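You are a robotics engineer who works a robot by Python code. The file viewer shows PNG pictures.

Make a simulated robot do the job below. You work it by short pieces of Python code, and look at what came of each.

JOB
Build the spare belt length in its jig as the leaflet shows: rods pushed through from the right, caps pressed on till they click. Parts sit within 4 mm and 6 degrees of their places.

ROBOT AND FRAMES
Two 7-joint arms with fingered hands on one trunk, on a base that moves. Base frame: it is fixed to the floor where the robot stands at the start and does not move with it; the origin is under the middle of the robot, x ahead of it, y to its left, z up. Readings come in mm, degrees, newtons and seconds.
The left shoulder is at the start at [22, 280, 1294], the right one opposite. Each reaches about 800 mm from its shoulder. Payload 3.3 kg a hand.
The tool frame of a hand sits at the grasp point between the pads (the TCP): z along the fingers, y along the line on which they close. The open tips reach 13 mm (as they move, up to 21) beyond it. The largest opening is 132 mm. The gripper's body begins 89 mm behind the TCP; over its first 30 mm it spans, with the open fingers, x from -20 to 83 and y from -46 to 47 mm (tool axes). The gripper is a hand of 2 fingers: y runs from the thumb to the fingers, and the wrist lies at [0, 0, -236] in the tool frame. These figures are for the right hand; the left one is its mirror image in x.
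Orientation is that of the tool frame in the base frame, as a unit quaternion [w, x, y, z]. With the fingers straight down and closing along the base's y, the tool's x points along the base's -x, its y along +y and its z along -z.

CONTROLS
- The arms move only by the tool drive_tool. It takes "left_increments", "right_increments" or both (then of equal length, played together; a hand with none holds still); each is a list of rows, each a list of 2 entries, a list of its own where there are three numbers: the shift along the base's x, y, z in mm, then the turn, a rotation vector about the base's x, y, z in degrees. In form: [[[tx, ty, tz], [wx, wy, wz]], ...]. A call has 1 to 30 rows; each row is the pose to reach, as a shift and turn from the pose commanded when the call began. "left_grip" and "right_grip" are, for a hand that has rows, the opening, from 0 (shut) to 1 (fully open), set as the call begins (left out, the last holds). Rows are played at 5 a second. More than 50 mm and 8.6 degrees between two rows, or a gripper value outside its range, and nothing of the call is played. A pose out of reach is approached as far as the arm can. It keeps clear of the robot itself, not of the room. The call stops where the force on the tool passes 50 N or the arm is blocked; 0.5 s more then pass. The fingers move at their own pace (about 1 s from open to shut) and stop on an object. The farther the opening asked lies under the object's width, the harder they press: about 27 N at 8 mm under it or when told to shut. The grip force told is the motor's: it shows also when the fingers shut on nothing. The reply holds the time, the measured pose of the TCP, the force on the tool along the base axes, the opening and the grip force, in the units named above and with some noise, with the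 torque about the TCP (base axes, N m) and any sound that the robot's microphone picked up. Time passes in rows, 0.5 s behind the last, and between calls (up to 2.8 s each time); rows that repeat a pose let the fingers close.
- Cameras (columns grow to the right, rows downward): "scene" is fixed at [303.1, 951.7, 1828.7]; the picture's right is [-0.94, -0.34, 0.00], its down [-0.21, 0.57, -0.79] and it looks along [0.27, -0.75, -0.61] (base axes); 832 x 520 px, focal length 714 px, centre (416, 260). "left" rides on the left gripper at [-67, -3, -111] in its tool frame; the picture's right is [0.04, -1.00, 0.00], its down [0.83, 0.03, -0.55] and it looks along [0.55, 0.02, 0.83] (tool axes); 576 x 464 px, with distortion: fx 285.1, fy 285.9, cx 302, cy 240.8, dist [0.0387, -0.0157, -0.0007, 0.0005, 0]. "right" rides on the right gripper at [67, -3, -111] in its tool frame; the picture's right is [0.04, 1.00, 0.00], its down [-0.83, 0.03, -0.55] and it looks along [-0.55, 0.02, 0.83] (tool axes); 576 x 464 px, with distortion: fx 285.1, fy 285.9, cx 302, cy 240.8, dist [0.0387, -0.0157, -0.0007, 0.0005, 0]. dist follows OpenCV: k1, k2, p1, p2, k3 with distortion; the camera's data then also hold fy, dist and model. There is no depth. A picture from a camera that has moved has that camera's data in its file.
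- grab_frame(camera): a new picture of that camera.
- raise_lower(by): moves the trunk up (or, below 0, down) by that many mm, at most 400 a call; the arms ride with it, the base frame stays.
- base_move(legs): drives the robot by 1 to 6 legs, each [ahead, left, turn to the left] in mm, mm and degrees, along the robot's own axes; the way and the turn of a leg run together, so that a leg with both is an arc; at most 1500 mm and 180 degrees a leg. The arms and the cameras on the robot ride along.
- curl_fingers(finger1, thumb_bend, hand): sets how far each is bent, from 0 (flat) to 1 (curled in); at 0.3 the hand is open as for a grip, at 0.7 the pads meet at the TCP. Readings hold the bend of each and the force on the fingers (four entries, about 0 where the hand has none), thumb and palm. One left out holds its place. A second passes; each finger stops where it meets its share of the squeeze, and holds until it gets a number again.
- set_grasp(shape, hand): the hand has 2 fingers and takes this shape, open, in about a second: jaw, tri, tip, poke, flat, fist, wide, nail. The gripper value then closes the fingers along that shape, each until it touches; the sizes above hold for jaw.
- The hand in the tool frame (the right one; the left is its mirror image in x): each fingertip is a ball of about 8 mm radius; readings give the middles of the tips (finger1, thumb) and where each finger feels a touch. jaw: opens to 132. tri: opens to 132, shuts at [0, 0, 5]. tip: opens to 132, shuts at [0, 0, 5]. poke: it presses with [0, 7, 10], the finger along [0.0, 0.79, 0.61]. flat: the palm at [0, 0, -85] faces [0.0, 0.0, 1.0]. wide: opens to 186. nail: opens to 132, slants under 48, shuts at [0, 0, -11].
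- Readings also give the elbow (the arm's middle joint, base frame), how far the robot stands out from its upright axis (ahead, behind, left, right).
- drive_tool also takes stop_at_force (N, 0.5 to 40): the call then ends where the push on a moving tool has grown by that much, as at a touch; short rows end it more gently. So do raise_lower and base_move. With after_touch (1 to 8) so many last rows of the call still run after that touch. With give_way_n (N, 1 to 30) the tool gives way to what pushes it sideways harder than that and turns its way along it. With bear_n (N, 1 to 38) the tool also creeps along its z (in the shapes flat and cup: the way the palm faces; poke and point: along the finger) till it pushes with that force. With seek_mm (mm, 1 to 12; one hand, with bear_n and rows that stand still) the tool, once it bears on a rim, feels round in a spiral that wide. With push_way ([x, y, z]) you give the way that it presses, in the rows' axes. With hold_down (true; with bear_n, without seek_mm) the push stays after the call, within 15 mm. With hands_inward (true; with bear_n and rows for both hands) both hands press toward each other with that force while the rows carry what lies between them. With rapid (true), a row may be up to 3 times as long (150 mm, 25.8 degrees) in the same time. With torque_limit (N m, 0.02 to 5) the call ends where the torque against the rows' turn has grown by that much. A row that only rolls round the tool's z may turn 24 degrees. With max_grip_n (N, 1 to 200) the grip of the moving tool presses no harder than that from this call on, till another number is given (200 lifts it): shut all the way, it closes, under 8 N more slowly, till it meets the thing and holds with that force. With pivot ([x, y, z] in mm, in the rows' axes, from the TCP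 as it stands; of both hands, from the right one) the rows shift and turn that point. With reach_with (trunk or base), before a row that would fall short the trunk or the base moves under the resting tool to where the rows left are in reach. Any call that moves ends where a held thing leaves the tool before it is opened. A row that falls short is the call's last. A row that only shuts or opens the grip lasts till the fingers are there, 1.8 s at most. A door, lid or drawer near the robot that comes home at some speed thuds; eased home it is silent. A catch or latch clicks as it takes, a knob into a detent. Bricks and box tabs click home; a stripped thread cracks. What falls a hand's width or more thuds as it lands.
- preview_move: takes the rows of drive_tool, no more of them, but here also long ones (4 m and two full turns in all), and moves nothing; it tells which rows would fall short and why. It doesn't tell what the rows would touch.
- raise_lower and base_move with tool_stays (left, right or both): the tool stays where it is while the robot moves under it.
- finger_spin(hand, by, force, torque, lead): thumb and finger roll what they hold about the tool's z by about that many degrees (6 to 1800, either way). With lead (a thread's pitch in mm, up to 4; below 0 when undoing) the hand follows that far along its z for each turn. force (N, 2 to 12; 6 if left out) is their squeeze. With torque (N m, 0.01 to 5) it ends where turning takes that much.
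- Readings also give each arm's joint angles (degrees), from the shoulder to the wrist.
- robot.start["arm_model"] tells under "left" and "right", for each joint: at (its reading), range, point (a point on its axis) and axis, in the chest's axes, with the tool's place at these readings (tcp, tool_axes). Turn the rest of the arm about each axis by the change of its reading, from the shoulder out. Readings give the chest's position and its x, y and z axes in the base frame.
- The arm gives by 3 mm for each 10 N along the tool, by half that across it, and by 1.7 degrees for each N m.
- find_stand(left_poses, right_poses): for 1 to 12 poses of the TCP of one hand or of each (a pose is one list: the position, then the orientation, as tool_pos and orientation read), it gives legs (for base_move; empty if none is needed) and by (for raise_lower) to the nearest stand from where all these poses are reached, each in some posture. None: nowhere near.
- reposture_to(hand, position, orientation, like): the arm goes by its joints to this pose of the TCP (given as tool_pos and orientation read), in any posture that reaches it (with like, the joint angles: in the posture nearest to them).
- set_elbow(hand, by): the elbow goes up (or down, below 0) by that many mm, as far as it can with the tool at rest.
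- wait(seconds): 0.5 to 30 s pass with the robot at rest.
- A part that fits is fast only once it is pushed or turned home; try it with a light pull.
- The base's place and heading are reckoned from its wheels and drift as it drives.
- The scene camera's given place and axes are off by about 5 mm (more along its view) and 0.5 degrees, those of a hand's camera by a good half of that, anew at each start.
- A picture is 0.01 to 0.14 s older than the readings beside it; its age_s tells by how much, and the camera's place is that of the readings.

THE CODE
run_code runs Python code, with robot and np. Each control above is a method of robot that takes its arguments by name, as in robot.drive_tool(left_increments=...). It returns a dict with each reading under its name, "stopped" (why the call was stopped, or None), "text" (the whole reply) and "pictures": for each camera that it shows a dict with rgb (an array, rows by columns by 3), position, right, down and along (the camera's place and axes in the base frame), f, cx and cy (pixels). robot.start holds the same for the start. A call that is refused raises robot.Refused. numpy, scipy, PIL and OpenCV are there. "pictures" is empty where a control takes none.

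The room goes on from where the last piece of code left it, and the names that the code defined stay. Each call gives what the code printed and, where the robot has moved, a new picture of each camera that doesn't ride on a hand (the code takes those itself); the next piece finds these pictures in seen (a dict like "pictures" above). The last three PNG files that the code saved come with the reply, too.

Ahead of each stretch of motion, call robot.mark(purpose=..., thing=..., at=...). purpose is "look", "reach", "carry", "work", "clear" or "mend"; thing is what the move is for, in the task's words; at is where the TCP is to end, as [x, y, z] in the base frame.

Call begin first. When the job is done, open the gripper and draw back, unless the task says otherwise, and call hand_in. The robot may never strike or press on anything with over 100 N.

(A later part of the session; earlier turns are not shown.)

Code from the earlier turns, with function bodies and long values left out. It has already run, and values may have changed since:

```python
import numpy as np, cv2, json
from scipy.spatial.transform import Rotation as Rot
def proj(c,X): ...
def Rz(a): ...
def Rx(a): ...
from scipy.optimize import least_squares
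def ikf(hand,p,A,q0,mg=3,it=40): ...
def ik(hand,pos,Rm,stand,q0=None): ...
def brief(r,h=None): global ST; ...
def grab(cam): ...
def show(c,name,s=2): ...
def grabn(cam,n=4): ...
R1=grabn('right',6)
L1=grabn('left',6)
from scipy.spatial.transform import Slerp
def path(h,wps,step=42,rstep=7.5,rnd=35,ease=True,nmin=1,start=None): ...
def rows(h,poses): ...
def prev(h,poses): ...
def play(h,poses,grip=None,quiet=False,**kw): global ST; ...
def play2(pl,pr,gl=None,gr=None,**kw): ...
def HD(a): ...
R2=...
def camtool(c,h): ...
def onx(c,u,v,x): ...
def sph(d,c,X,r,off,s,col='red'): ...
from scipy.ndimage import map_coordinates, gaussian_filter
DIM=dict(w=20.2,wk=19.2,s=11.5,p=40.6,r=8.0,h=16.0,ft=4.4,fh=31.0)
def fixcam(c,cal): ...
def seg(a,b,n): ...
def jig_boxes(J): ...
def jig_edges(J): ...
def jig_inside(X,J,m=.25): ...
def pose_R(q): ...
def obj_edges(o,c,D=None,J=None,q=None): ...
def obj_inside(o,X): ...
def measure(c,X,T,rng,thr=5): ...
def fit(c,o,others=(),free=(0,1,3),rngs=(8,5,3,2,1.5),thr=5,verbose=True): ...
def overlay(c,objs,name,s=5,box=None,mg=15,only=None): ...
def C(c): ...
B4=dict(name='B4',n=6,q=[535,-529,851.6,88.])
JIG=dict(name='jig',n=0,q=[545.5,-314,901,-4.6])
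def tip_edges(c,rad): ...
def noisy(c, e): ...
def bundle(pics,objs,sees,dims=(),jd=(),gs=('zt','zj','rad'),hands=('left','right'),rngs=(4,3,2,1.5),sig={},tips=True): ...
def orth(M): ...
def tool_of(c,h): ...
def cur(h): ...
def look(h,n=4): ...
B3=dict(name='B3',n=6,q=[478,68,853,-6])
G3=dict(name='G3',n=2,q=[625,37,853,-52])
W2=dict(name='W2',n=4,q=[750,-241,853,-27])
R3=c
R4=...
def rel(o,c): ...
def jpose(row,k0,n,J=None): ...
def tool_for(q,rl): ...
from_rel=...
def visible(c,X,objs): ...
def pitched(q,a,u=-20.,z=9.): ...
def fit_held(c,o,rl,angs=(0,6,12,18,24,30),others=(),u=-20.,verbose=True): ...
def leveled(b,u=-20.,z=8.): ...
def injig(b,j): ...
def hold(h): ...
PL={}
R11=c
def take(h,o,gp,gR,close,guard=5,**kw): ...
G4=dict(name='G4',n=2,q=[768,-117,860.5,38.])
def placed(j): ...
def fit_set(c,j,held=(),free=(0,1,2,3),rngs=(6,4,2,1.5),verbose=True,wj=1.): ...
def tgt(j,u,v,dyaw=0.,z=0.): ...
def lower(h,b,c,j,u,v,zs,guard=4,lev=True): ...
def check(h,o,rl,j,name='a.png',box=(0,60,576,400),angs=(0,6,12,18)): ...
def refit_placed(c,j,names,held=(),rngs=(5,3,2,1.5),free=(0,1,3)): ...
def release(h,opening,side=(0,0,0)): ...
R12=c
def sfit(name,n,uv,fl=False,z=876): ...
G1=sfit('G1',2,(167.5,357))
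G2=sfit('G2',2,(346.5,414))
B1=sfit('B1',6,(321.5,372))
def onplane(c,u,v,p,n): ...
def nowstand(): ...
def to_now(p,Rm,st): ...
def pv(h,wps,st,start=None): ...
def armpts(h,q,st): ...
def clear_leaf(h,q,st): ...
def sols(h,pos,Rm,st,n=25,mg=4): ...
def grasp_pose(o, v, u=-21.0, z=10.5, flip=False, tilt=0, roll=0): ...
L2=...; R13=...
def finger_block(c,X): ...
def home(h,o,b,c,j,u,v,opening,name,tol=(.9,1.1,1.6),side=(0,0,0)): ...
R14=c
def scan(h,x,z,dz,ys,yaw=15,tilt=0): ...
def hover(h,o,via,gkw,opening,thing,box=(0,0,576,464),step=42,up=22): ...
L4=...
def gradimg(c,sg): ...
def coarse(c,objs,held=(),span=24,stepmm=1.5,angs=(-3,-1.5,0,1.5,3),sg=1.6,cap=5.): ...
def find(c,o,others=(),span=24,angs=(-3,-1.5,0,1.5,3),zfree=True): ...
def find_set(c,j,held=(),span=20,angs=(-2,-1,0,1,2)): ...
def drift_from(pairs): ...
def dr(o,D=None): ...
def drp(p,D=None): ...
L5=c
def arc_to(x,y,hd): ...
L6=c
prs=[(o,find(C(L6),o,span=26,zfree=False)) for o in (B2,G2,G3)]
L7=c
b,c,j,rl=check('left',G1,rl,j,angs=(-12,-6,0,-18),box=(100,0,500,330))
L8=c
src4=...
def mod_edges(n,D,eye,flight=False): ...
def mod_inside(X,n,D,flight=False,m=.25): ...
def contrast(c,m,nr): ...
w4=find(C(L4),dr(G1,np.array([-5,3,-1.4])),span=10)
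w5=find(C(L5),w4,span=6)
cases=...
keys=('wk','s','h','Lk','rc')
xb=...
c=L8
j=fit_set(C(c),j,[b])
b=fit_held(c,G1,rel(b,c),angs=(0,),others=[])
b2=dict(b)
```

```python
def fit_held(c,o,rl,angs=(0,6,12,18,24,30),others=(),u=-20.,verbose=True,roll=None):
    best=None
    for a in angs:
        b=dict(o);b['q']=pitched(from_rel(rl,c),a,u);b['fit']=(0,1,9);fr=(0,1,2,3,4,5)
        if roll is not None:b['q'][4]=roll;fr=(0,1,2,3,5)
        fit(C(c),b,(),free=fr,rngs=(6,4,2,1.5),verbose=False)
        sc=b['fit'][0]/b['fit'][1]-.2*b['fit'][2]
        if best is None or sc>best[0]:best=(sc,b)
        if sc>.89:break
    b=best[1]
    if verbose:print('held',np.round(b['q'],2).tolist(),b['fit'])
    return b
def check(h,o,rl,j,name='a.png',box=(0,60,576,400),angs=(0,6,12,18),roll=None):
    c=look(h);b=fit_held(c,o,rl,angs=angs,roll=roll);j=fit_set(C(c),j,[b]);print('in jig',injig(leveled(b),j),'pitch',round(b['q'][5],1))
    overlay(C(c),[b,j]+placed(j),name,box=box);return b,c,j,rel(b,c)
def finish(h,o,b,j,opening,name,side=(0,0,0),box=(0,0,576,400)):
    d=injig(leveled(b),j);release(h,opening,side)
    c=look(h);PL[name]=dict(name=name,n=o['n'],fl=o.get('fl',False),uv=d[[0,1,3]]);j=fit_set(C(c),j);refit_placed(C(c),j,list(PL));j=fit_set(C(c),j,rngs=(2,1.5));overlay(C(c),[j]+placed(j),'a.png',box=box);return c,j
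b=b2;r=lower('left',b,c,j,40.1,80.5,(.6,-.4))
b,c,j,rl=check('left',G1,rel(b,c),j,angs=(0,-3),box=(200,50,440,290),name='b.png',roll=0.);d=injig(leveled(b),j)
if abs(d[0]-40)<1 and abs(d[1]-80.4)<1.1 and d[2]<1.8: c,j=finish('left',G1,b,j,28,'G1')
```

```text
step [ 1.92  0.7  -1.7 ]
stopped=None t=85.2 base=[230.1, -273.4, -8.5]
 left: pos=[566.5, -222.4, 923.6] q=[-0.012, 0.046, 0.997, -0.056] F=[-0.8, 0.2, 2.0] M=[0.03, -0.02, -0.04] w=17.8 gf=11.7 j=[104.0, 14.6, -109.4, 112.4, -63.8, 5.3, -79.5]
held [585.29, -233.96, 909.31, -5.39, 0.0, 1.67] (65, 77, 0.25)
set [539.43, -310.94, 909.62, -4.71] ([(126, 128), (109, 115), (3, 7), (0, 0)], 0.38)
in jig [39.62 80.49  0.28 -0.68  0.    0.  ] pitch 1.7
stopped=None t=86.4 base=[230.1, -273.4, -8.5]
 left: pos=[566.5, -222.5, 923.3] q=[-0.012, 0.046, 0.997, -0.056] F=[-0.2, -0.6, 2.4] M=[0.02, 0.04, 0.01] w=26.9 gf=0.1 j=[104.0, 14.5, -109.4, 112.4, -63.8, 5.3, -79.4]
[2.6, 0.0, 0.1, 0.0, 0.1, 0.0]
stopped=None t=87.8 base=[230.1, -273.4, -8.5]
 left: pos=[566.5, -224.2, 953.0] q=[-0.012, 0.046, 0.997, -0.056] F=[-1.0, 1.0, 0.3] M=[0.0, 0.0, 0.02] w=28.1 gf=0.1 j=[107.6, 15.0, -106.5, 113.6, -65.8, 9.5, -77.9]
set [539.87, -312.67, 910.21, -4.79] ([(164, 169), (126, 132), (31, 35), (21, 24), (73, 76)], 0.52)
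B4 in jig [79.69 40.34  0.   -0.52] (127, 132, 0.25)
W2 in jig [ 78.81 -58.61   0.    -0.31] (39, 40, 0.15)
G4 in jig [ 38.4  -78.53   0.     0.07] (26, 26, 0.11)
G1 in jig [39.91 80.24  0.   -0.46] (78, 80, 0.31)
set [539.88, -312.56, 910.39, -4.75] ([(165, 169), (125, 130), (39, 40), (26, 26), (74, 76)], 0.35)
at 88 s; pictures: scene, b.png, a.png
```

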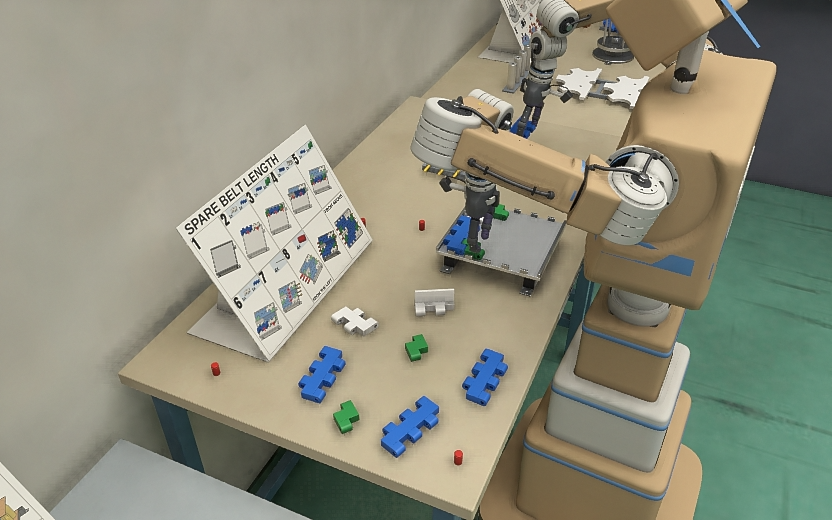

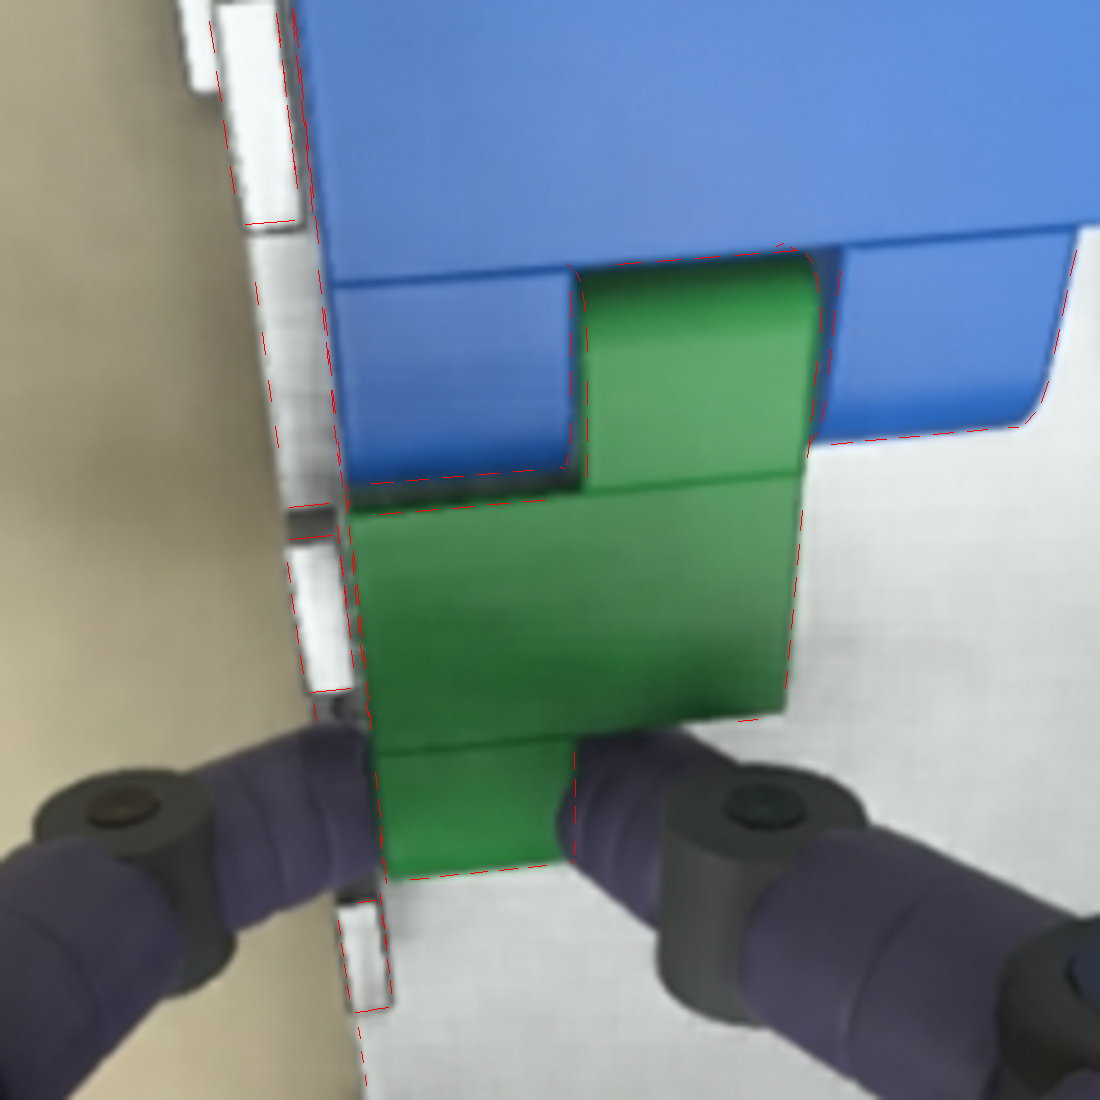

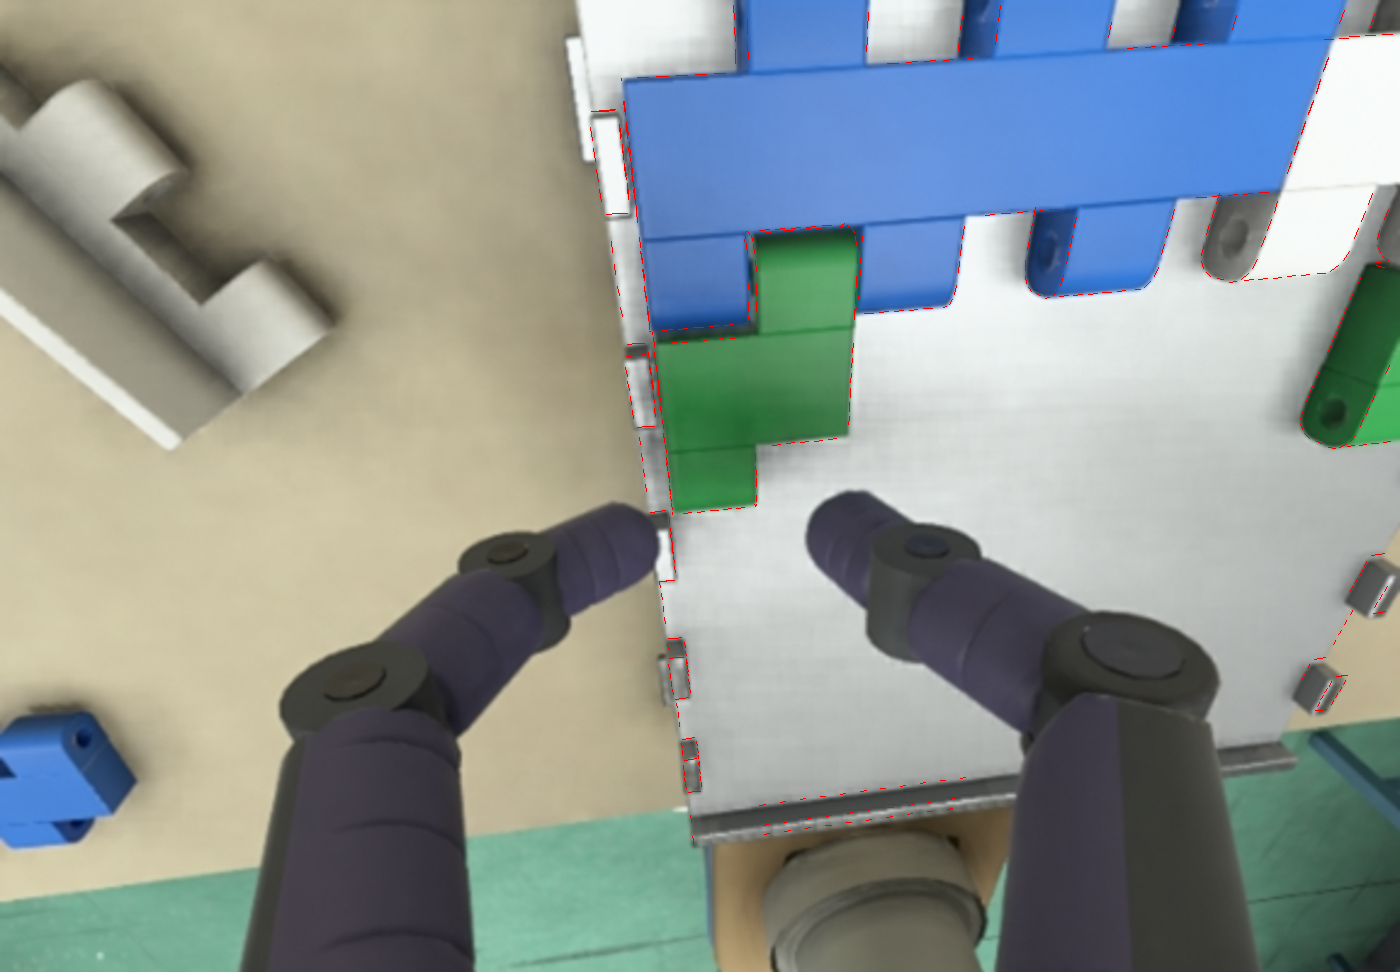

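```python
L9=c;jL9=j
PL['W2']['uv']=np.array([79.76,-58.83,-.16]);PL['G4']['uv']=np.array([39.8,-78.47,1.1])
def fit_set6(c,j,names,held=()):
    j=dict(j);q=np.r_[j['q'][:4],0,0]
    os_=[j]+[o for o in placed(j) if o['name'] in names];XL=[]
    for o in os_:
        X,T=obj_edges(o,c);vis=visible(c,X,os_+list(held));XL.append(((X-j['q'][:3])@Rz(j['q'][3]),T@Rz(j['q'][3]),vis))
    Xl=np.vstack([a[0][a[2]] for a in XL]);Tl=np.vstack([a[1][a[2]] for a in XL])
    for rng in (3,2,1.5):
        Rm=pose_R(q);m,nr,ok,w=measure(c,Xl@Rm.T+q[:3],Tl@Rm.T,rng)
        s=least_squares(lambda x:(((proj(c,Xl@pose_R(x).T+x[:3])-m)*nr).sum(1)*w)[ok],q,loss='cauchy',f_scale=.4);q=s.x
    return q,round(float(np.median(abs(s.fun))),2)
print('L9',*fit_set6(C(L9),jL9,['B4','W2','G4','G1']))
j7=fit_set(C(L7),jL9,verbose=False);print('L7',*fit_set6(C(L7),j7,['B4','W2','G4']))
for n,cc,names in (('R14',R14,['B4','W2','G4']),('R12',R12,['B4','W2']),('R1',R1,[])):
    PLs=dict(PL)
    for k in list(PL):
        if k not in names:del PL[k]
    jj=find_set(C(cc),JIG,span=4,angs=(0,));print(n,*fit_set6(C(cc),jj,names));PL.update(PLs)
print(list(PL))
```

```text
L9 [ 539.75 -312.49  910.45   -4.84    0.21    0.24] 0.38
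L7 [ 539.01 -311.3   908.26   -5.     -0.04    0.28] 0.3
set [546.18, -310.19, 909.01, -4.8] ([(100, 103), (79, 82), (87, 90), (55, 56)], 0.26)
R14 [ 546.12 -310.17  909.04   -4.85   -0.09   -0.05] 0.26
set [545.21, -309.64, 910.16, -4.86] ([(96, 96), (130, 134), (115, 119)], 0.27)
R12 [ 545.22 -309.64  910.12   -4.86   -0.     -0.04] 0.27
set [545.81, -311.02, 907.39, -4.64] ([(213, 217)], 0.22)
R1 [ 545.77 -311.01  907.32   -4.65   -0.01   -0.11] 0.22
['B4', 'W2', 'G4', 'G1']
at 88 s; pictures: none, as the robot has not moved
```

```python
def hover(h,o,via,gkw,opening,thing,box=(0,0,576,464),step=44,up=22,rstep=8.,span=12):
    gp,gR=grasp_pose(o,**gkw);p0,R0_=cur(h);sl=Slerp([0,1],Rot.from_matrix([R0_,gR]))
    pp=path(h,[(np.array(p,float),sl(f).as_matrix()) for p,f in via]+[(gp+[0,0,up+26],gR),(gp+[0,0,up+6],gR)],rnd=35,step=step,rstep=rstep)+[(gp+[0,0,up],gR)]
    t=prev(h,pp+[(gp,gR)]).split('\n')[0];print(len(pp),t)
    if 'every row' not in t:return None,None
    robot.mark(purpose='reach',thing=thing,at=gp.tolist())
    play(h,pp,grip=opening/132)
    c=look(h);w=find(C(c),o,span=span);overlay(C(c),[w],'a.png',box=box)
    print('to go',grasp_pose(w,**gkw)[0]-cur(h)[0]);return w,c
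JN=dict(JIG,q=np.array([539.5,-311.8,909.6,-4.8]))
DR=np.r_[0,0,-.2];DR[:2]=JN['q'][:2]-dr(JIG)['q'][:2];print(DR,dr(B1)['q'])
gk=dict(v=10,u=-21,z=10.5)
w,c=hover('left',dr(B1),[((610,-130,958),.4)],gk,108,'blue belt module')
```

```text
[-5.91  0.71 -0.2 ] [759.31 153.5  860.    -2.13]
13 every row is in reach
stopped=None t=91.6 base=[230.1, -273.4, -8.5]
 left: pos=[735.5, 168.5, 896.3] q=[-0.003, 0.02, 1.0, -0.001] F=[0.5, -0.1, 0.3] M=[0.01, -0.02, -0.02] w=104.9 gf=0.2 j=[105.3, 46.6, -134.7, 61.8, -63.4, 24.6, -156.4]
B1 [757.26, 153.57, 859.98, -2.04] edges/vis/med (194, 199, 0.25)
to go [ -0.15  -2.9  -22.2 ]
at 92 s; pictures: scene, a.png
```

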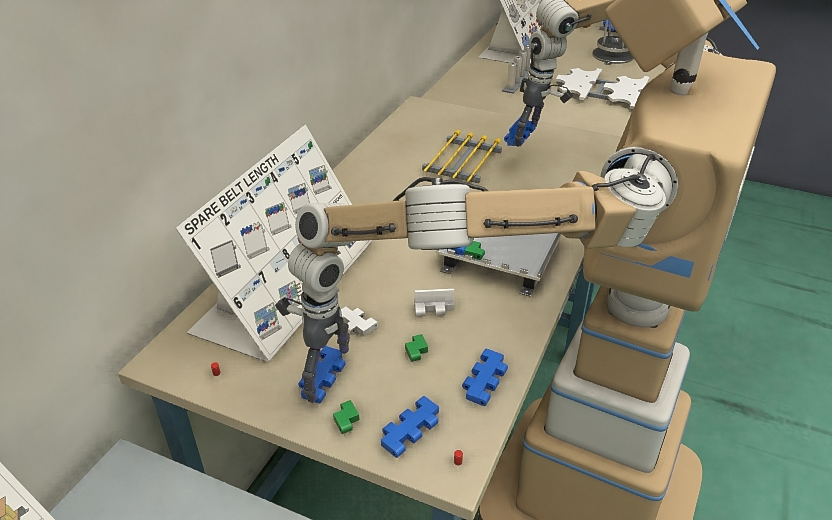

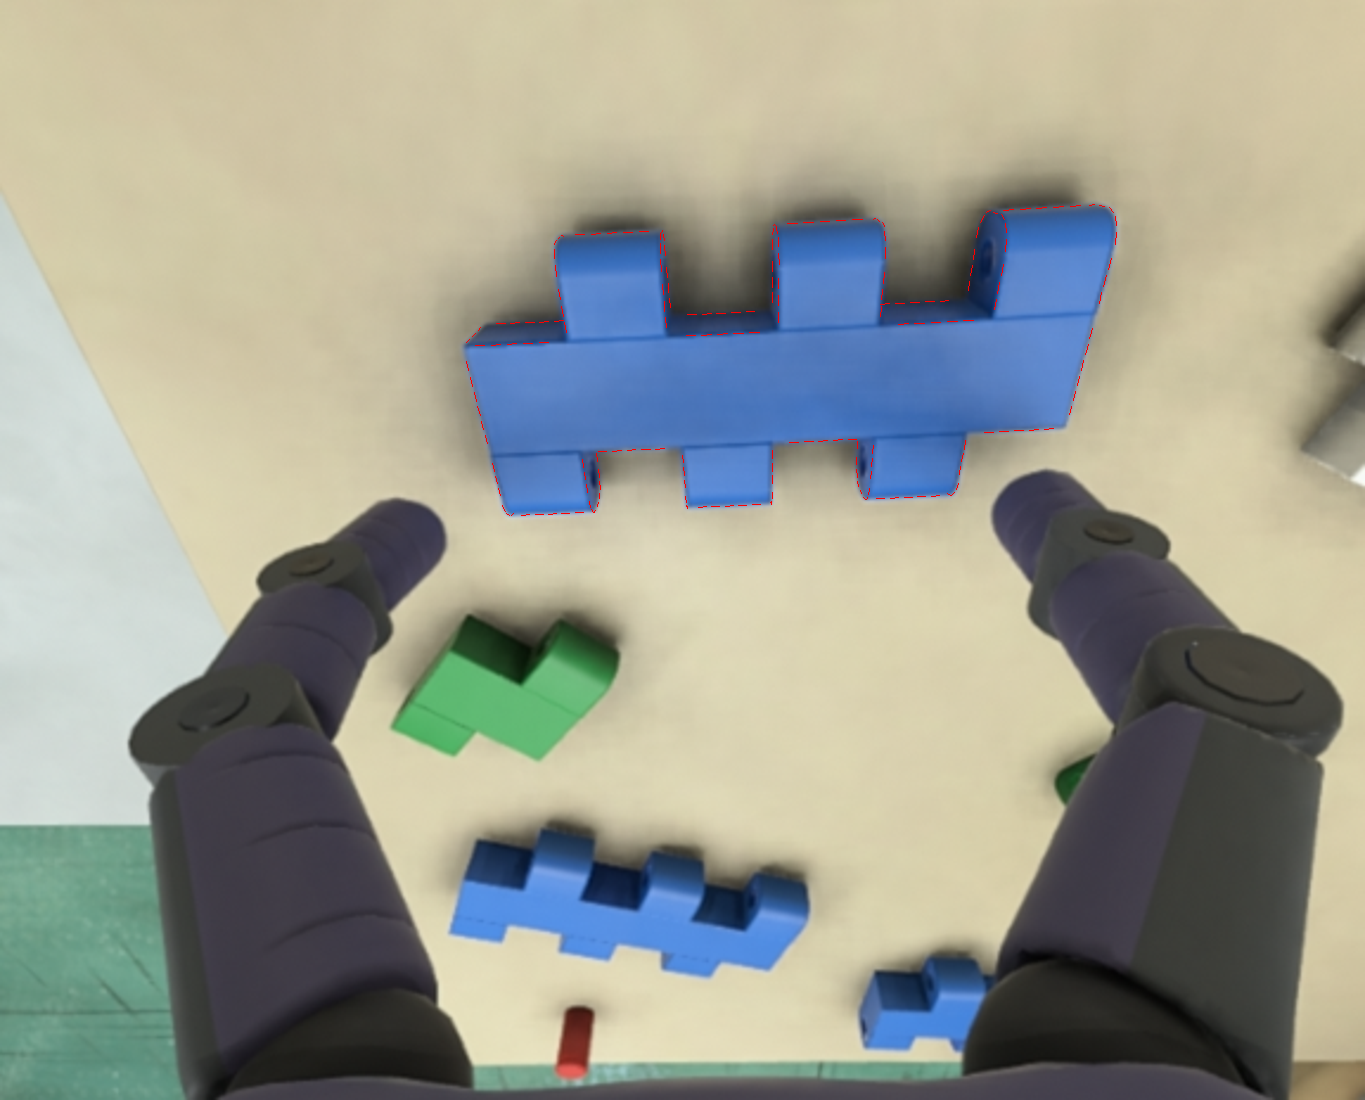

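```python
def carry(h,o,rl,c,j,u,v,via,thing,up=26,step=44,angs=(0,5,10,15,20),roll=None,box=(0,0,576,400),span=6,lift=45):
    b=dict(o,q=from_rel(rl,c));tp,tR=tool_for(tgt(j,u,v),rel(leveled(b),c));p0,R0_=cur(h);sl=Slerp([0,1],Rot.from_matrix([R0_,tR]))
    pp=path(h,([(p0+[0,0,lift],R0_)] if lift else [])+[(np.array(p,float),sl(f).as_matrix()) for p,f in via]+[(tp+[0,0,up+24],tR),(tp+[0,0,up+6],tR)],rnd=35,step=step,rstep=8)+[(tp+[0,0,up],tR)]
    t=prev(h,pp+[(tp,tR)]).split('\n')[0];print(len(pp),t)
    if 'every row' not in t:return None
    robot.mark(purpose='carry',thing=thing,at=tp.tolist())
    play(h,pp);print(ST[h+'_finger forces'])
    c=look(h);b=fit_held(c,o,rl,angs=angs,roll=roll);j=find_set(C(c),j,[b],span=span,angs=(-.7,0,.7));print('in jig',injig(leveled(b),j),'pitch',round(b['q'][5],1))
    overlay(C(c),[b,j]+placed(j),'a.png',box=box);return b,c,j,rel(b,c)
gk=dict(v=10,u=-21.3,z=10.5);gp,gR=grasp_pose(w,**gk)
res=take('left',w,gp,gR,84)
if res:
    b,c,rl=res;overlay(C(c),[b],'b.png',mg=40)
    if min(ST['left_finger forces'][0],ST['left_finger forces'][4])>12:
        res=carry('left',B1,rl,c,JN,38.5,.8,[((660,-60,968),.5)],'blue belt module to the second row')
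        if res:b,c,j,rl=res
```

```text
stopped=None t=93.0 base=[230.1, -273.4, -8.5]
 left: pos=[735.6, 164.9, 874.5] q=[0.001, 0.019, 1.0, -0.001] F=[-0.4, -0.1, -0.2] M=[0.0, 0.01, 0.01] w=104.9 gf=0.1 j=[101.8, 46.4, -133.8, 61.9, -60.4, 22.8, -154.9]
stopped=None t=94.1 base=[230.1, -273.4, -8.5]
 left: pos=[735.4, 164.4, 874.5] q=[0.001, 0.019, 1.0, -0.002] F=[-0.1, 0.3, 0.3] M=[-0.09, 0.0, 0.02] w=87.7 gf=19.6 j=[101.8, 46.6, -133.7, 62.0, -60.3, 22.8, -154.9]
[27.4, 0.0, 0.0, 0.0, 25.6, 0.1] [[0.0, 50.2, 5.2], [-0.9, -55.4, 5.1]]
B1 [755.16, 150.26, 860.47, -2.21] edges/vis/med (175, 184, 0.31)
in hand [-20.47 -12.7   14.94]
15 every row is in reach
stopped=None t=98.2 base=[230.1, -273.4, -8.5]
 left: pos=[562.7, -299.0, 952.4] q=[0.003, 0.038, 0.999, 0.002] F=[0.1, -0.1, -0.8] M=[0.03, 0.04, 0.0] w=87.8 gf=13.5 j=[109.6, -6.8, -107.8, 94.5, -68.9, 16.5, -74.2]
[15.6, 0.0, 0.0, 0.0, 13.5, 0.0]
held [579.39, -313.15, 934.4, -4.46, 1.28, 8.45] (181, 190, 0.29)
set [538.63, -312.51, 909.57, -5.2] ([(100, 101), (104, 110), (60, 62), (33, 34), (46, 47)], 0.53)
in jig [42.04  3.01 27.68  0.74  1.28  0.  ] pitch 8.4
at 98 s; pictures: scene, b.png, a.png
```

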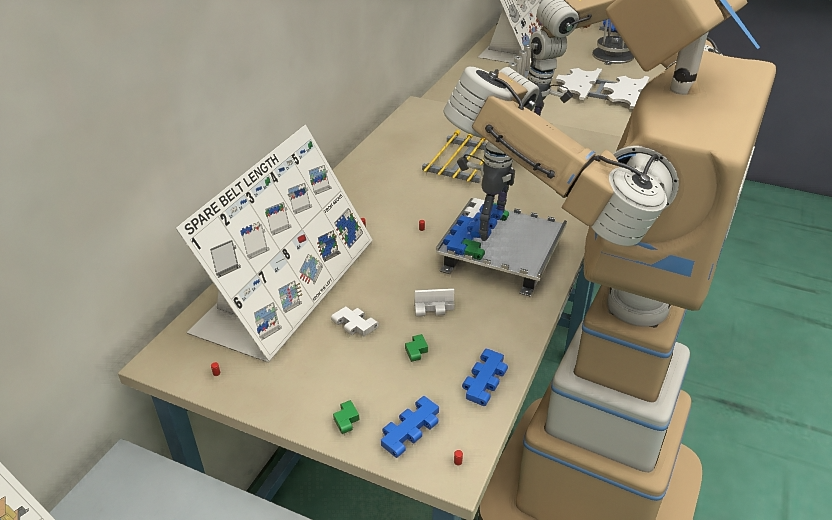

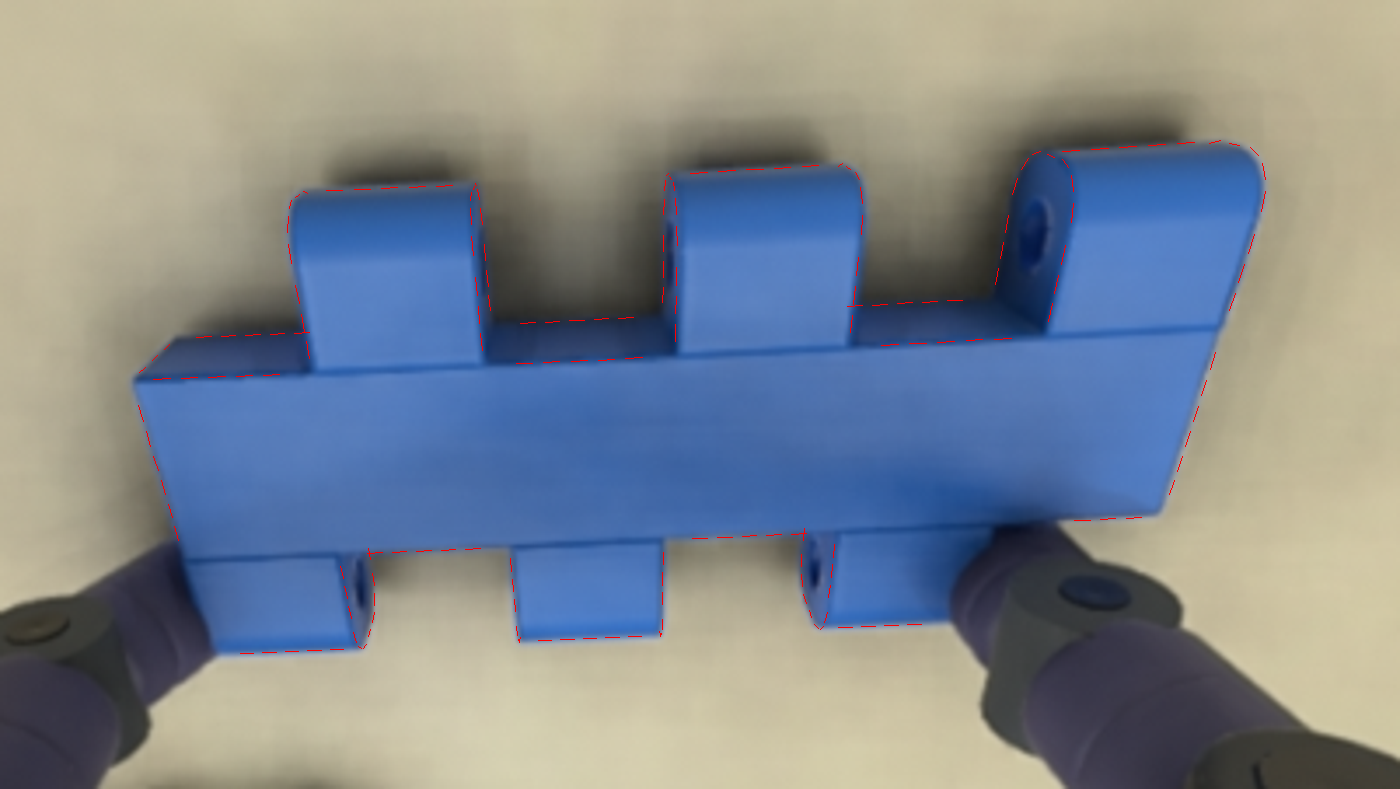

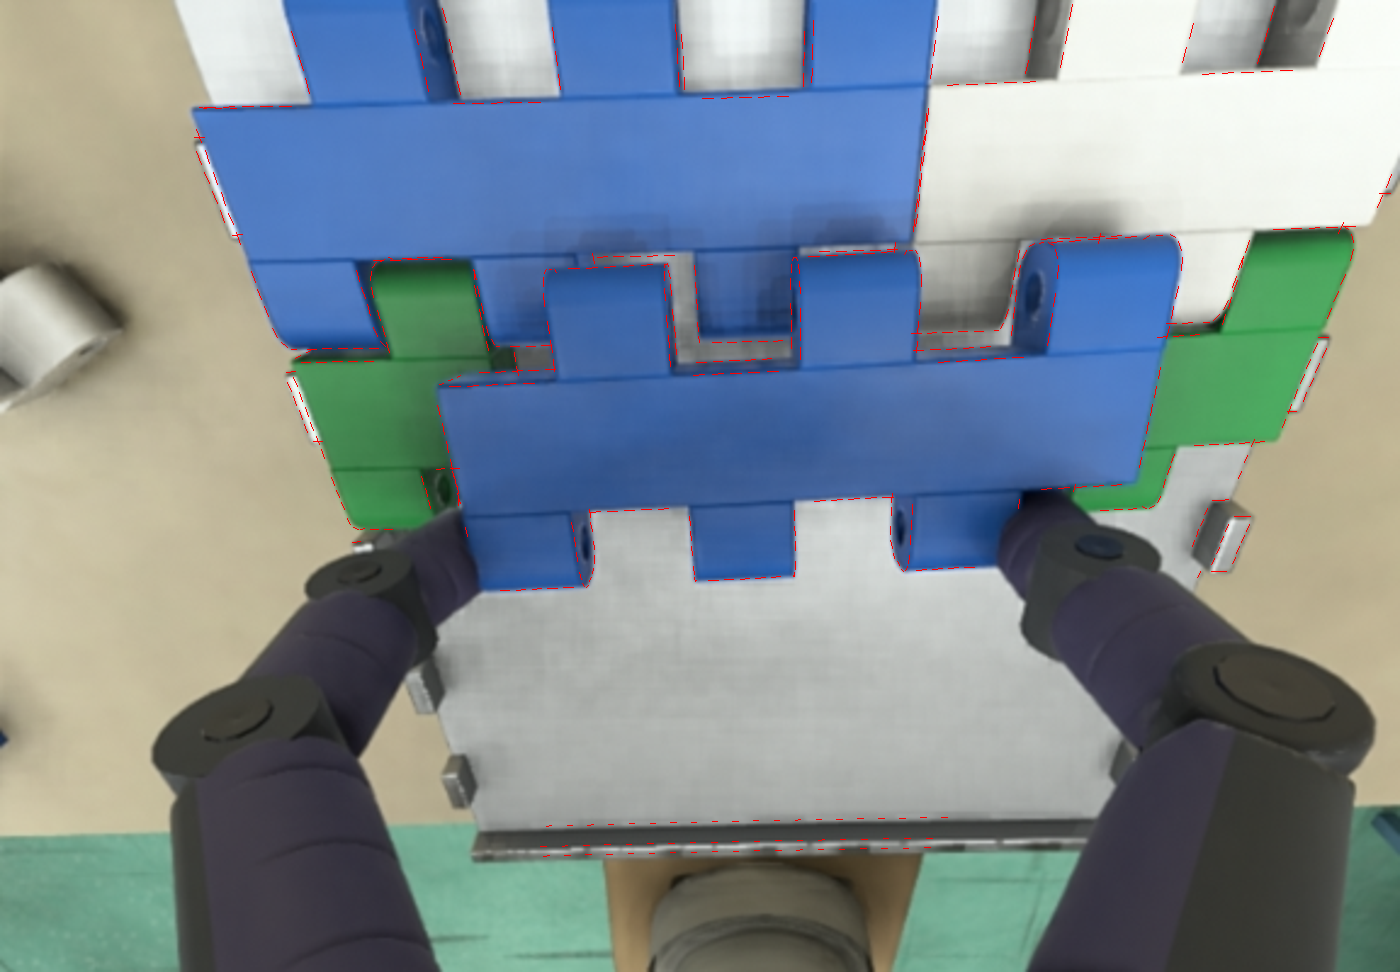

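```python
refit_placed(C(c),j,list(PL),held=[b]);j=fit_set(C(c),j,[b],rngs=(2,1.5));print(injig(leveled(b),j))
r=lower('left',b,c,j,38.8,.8,(25.5,23,21))
b,c,j,rl=check('left',B1,rl,j,angs=(0,3,-3))
```

```text
B4 in jig [80.3  40.48  0.   -0.04] (107, 111, 0.39)
W2 in jig [ 79.81 -58.76   0.    -0.15] (60, 62, 0.26)
G4 in jig [ 39.66 -78.63   0.     1.14] (32, 33, 0.23)
G1 in jig [39.92 80.    0.   -0.6 ] (48, 48, 0.35)
set [538.61, -312.51, 909.55, -5.2] ([(100, 101), (107, 112), (60, 62), (32, 33), (48, 48)], 0.43)
[42.06  3.01 27.7   0.74  1.28  0.  ]
step [ -3.24  -1.32 -27.97]
stopped=None t=99.2 base=[230.1, -273.4, -8.5]
 left: pos=[557.4, -299.3, 943.8] q=[0.002, 0.047, 0.999, -0.007] F=[0.4, 0.6, -1.3] M=[0.02, 0.02, 0.01] w=87.7 gf=14.1 j=[108.4, -6.0, -108.0, 96.2, -67.7, 14.5, -74.2]
held [574.39, -313.0, 925.7, -5.42, 0.4, 6.72] (183, 189, 0.25)
set [537.77, -311.24, 908.22, -5.18] ([(102, 102), (100, 105), (52, 54), (41, 41), (49, 49)], 0.45)
in jig [37.7   1.53 19.76 -0.24  0.4   0.  ] pitch 6.7
at 99 s; pictures: scene, a.png
```

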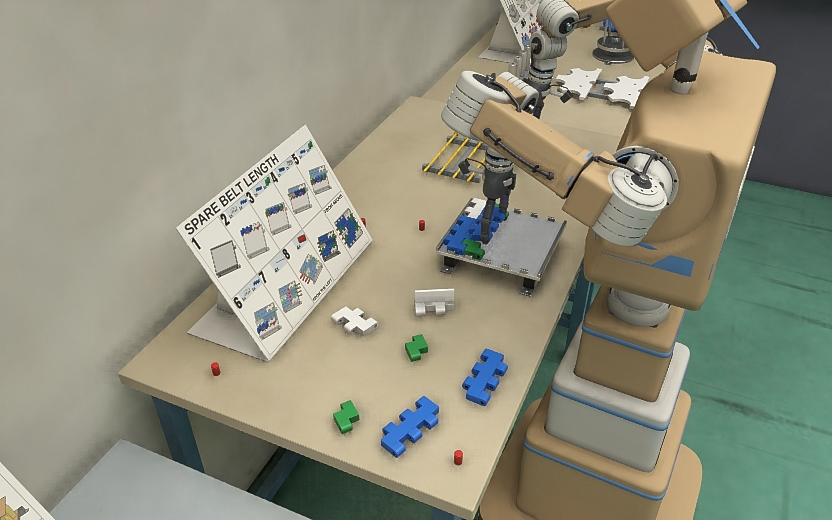

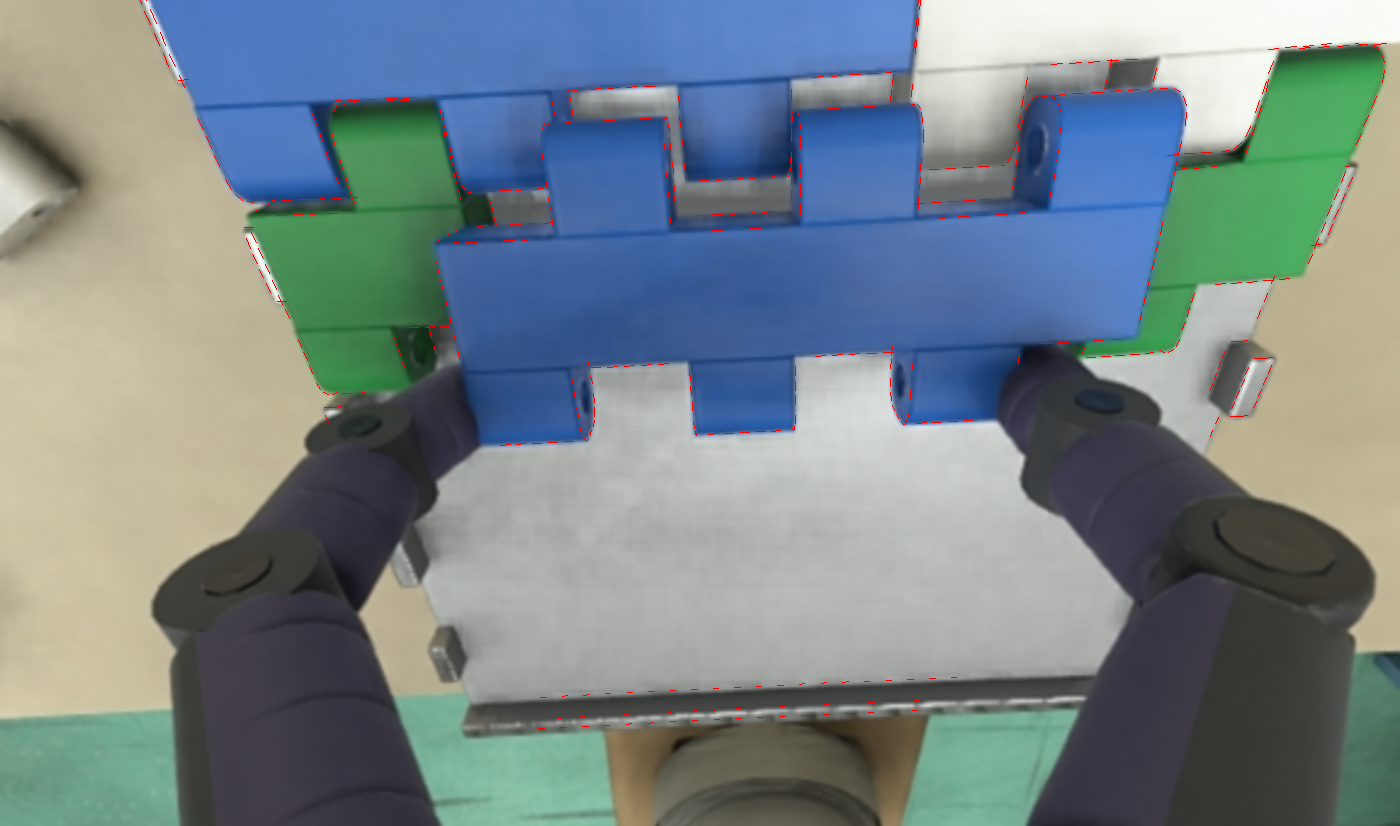

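```python
r=lower('left',b,c,j,38.6,.65,(19,17,14,10,6,2),guard=3.5)
b,c,j,rl=check('left',B1,rl,j,angs=(0,-3,-6,-10))
```

```text
step [  0.77  -0.93 -19.85]
stopped=stopped in row 5 (left hand): the force on the tool changed by as much as was asked; the commanded pose now lies on the row's line, as far along as the tool got t=100.8 base=[230.1, -273.4, -8.5]
 left: pos=[558.9, -300.8, 936.7] q=[0.0, 0.042, 0.999, -0.016] F=[0.7, 0.5, 2.0] M=[-0.13, 0.01, 0.02] w=87.8 gf=12.7 j=[107.2, -5.5, -108.4, 95.9, -66.7, 13.4, -74.4]
held [578.28, -316.66, 923.92, -4.6, -1.31, -0.93] (180, 184, 0.27)
set [538.61, -313.04, 909.43, -5.08] ([(97, 97), (101, 107), (47, 48), (31, 31), (49, 49)], 0.5)
in jig [39.71 -0.1  14.16  0.48 -1.31  0.  ] pitch -0.9
at 101 s; pictures: scene, a.png
```

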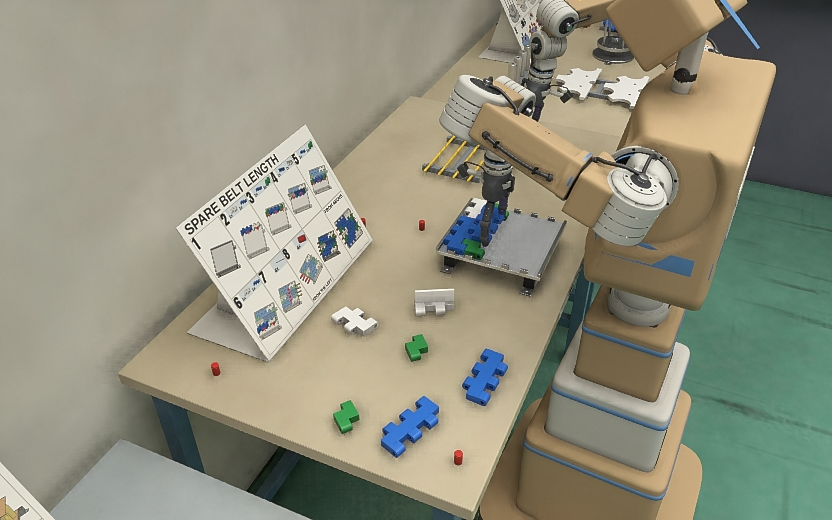

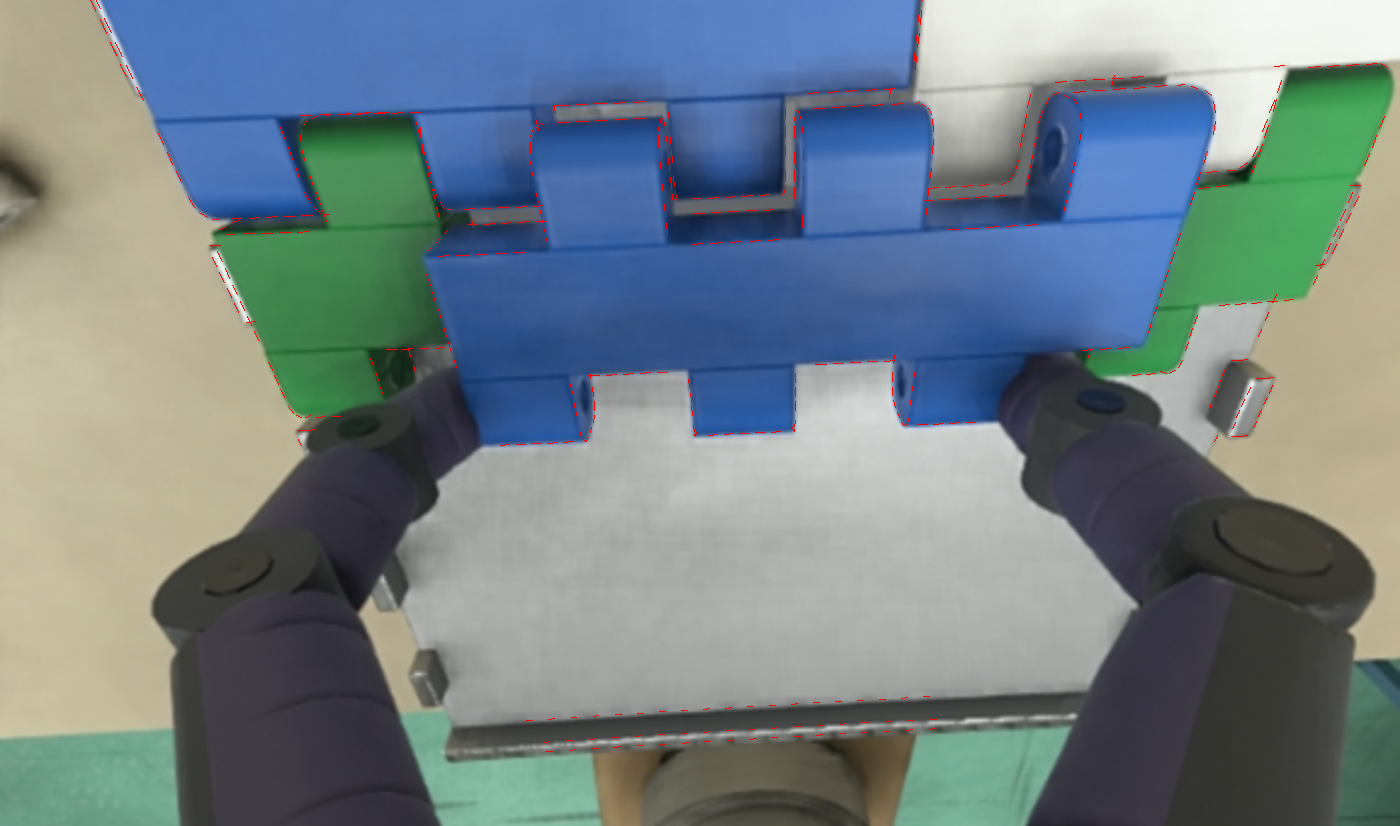

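```python
p0,R0_=cur('left');dv=Rz(-5)@np.array([-.4,1.0,0]);Rn=Rz(-.3)@R0_
r=play('left',[(p0+dv+[0,0,.4],Rn),(p0+dv*1.1+[0,0,-1.5],Rn),(p0+dv+[0,0,-5],Rn),(p0+dv+[0,0,-9],Rn),(p0+dv+[0,0,-12.5],Rn)],stop_at_force=3.5)
b,c,j,rl=check('left',B1,rl,j,angs=(0,3,-3,6))
```

```text
stopped=stopped in row 5 (left hand): the force on the tool changed by as much as was asked; the commanded pose now lies on the row's line, as far along as the tool got t=102.2 base=[230.1, -273.4, -8.5]
 left: pos=[559.5, -300.4, 933.1] q=[0.004, 0.047, 0.999, -0.018] F=[-0.5, 0.8, 1.5] M=[-0.15, 0.01, 0.04] w=87.7 gf=13.7 j=[106.8, -5.1, -108.6, 96.7, -66.3, 12.2, -74.6]
held [578.58, -314.32, 922.54, -5.58, -2.94, -5.33] (173, 181, 0.26)
set [538.55, -310.99, 908.53, -5.18] ([(89, 90), (102, 107), (50, 51), (26, 26), (43, 44)], 0.52)
in jig [39.51  0.21 12.12 -0.4  -2.94  0.  ] pitch -5.3
at 102 s; pictures: scene, a.png
```

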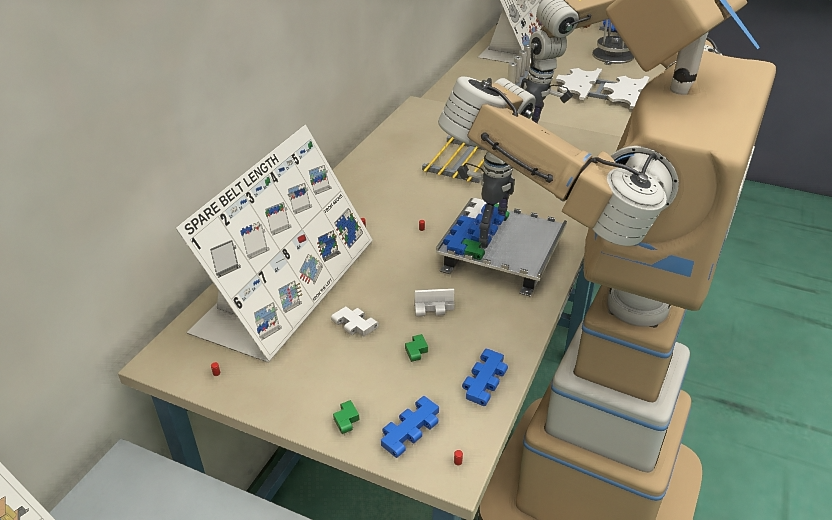

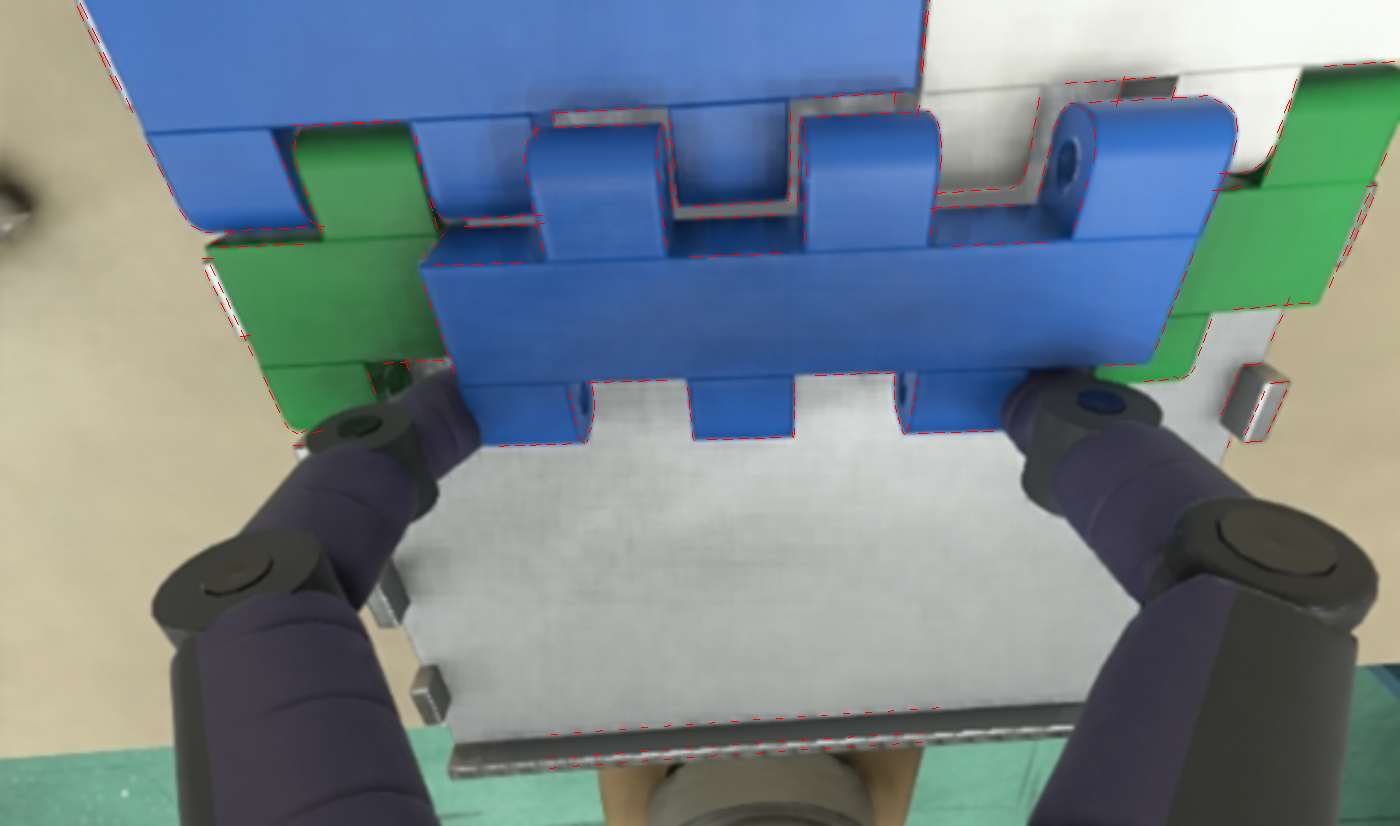

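```python
refit_placed(C(c),j,['G4','G1'],held=[b])
p0,R0_=cur('left');dv=Rz(-5)@np.array([-.3,1.3,0]);Rn=Rx(1.)@Rz(.3)@R0_
r=play('left',[(p0+dv*.7+[0,0,1.2],Rn),(p0+dv+[0,0,.5],Rn),(p0+dv+[0,0,-2],Rn),(p0+dv+[0,0,-5],Rn),(p0+dv+[0,0,-8],Rn)],stop_at_force=3.5)
b,c,j,rl=check('left',B1,rl,j,angs=(0,3,-3,6))
```

```text
G4 in jig [ 39.25 -78.23   0.     0.85] (32, 32, 0.26)
G1 in jig [40.07 79.78  0.   -0.37] (42, 43, 0.43)
stopped=stopped in row 5 (left hand): the force on the tool changed by as much as was asked; the commanded pose now lies on the row's line, as far along as the tool got t=103.7 base=[230.1, -273.4, -8.5]
 left: pos=[557.9, -299.4, 935.4] q=[0.001, 0.044, 0.999, -0.011] F=[0.5, -0.4, 1.6] M=[-0.21, 0.01, 0.02] w=87.1 gf=12.1 j=[106.9, -5.7, -108.7, 95.9, -66.9, 13.1, -74.5]
held [577.97, -313.54, 923.52, -5.2, -2.59, -9.0] (169, 179, 0.22)
set [538.35, -311.06, 909.08, -5.27] ([(82, 92), (96, 105), (48, 50), (23, 29), (41, 44)], 0.4)
in jig [38.68  1.02 11.21  0.07 -2.59  0.  ] pitch -9.0
at 104 s; pictures: scene, a.png
```

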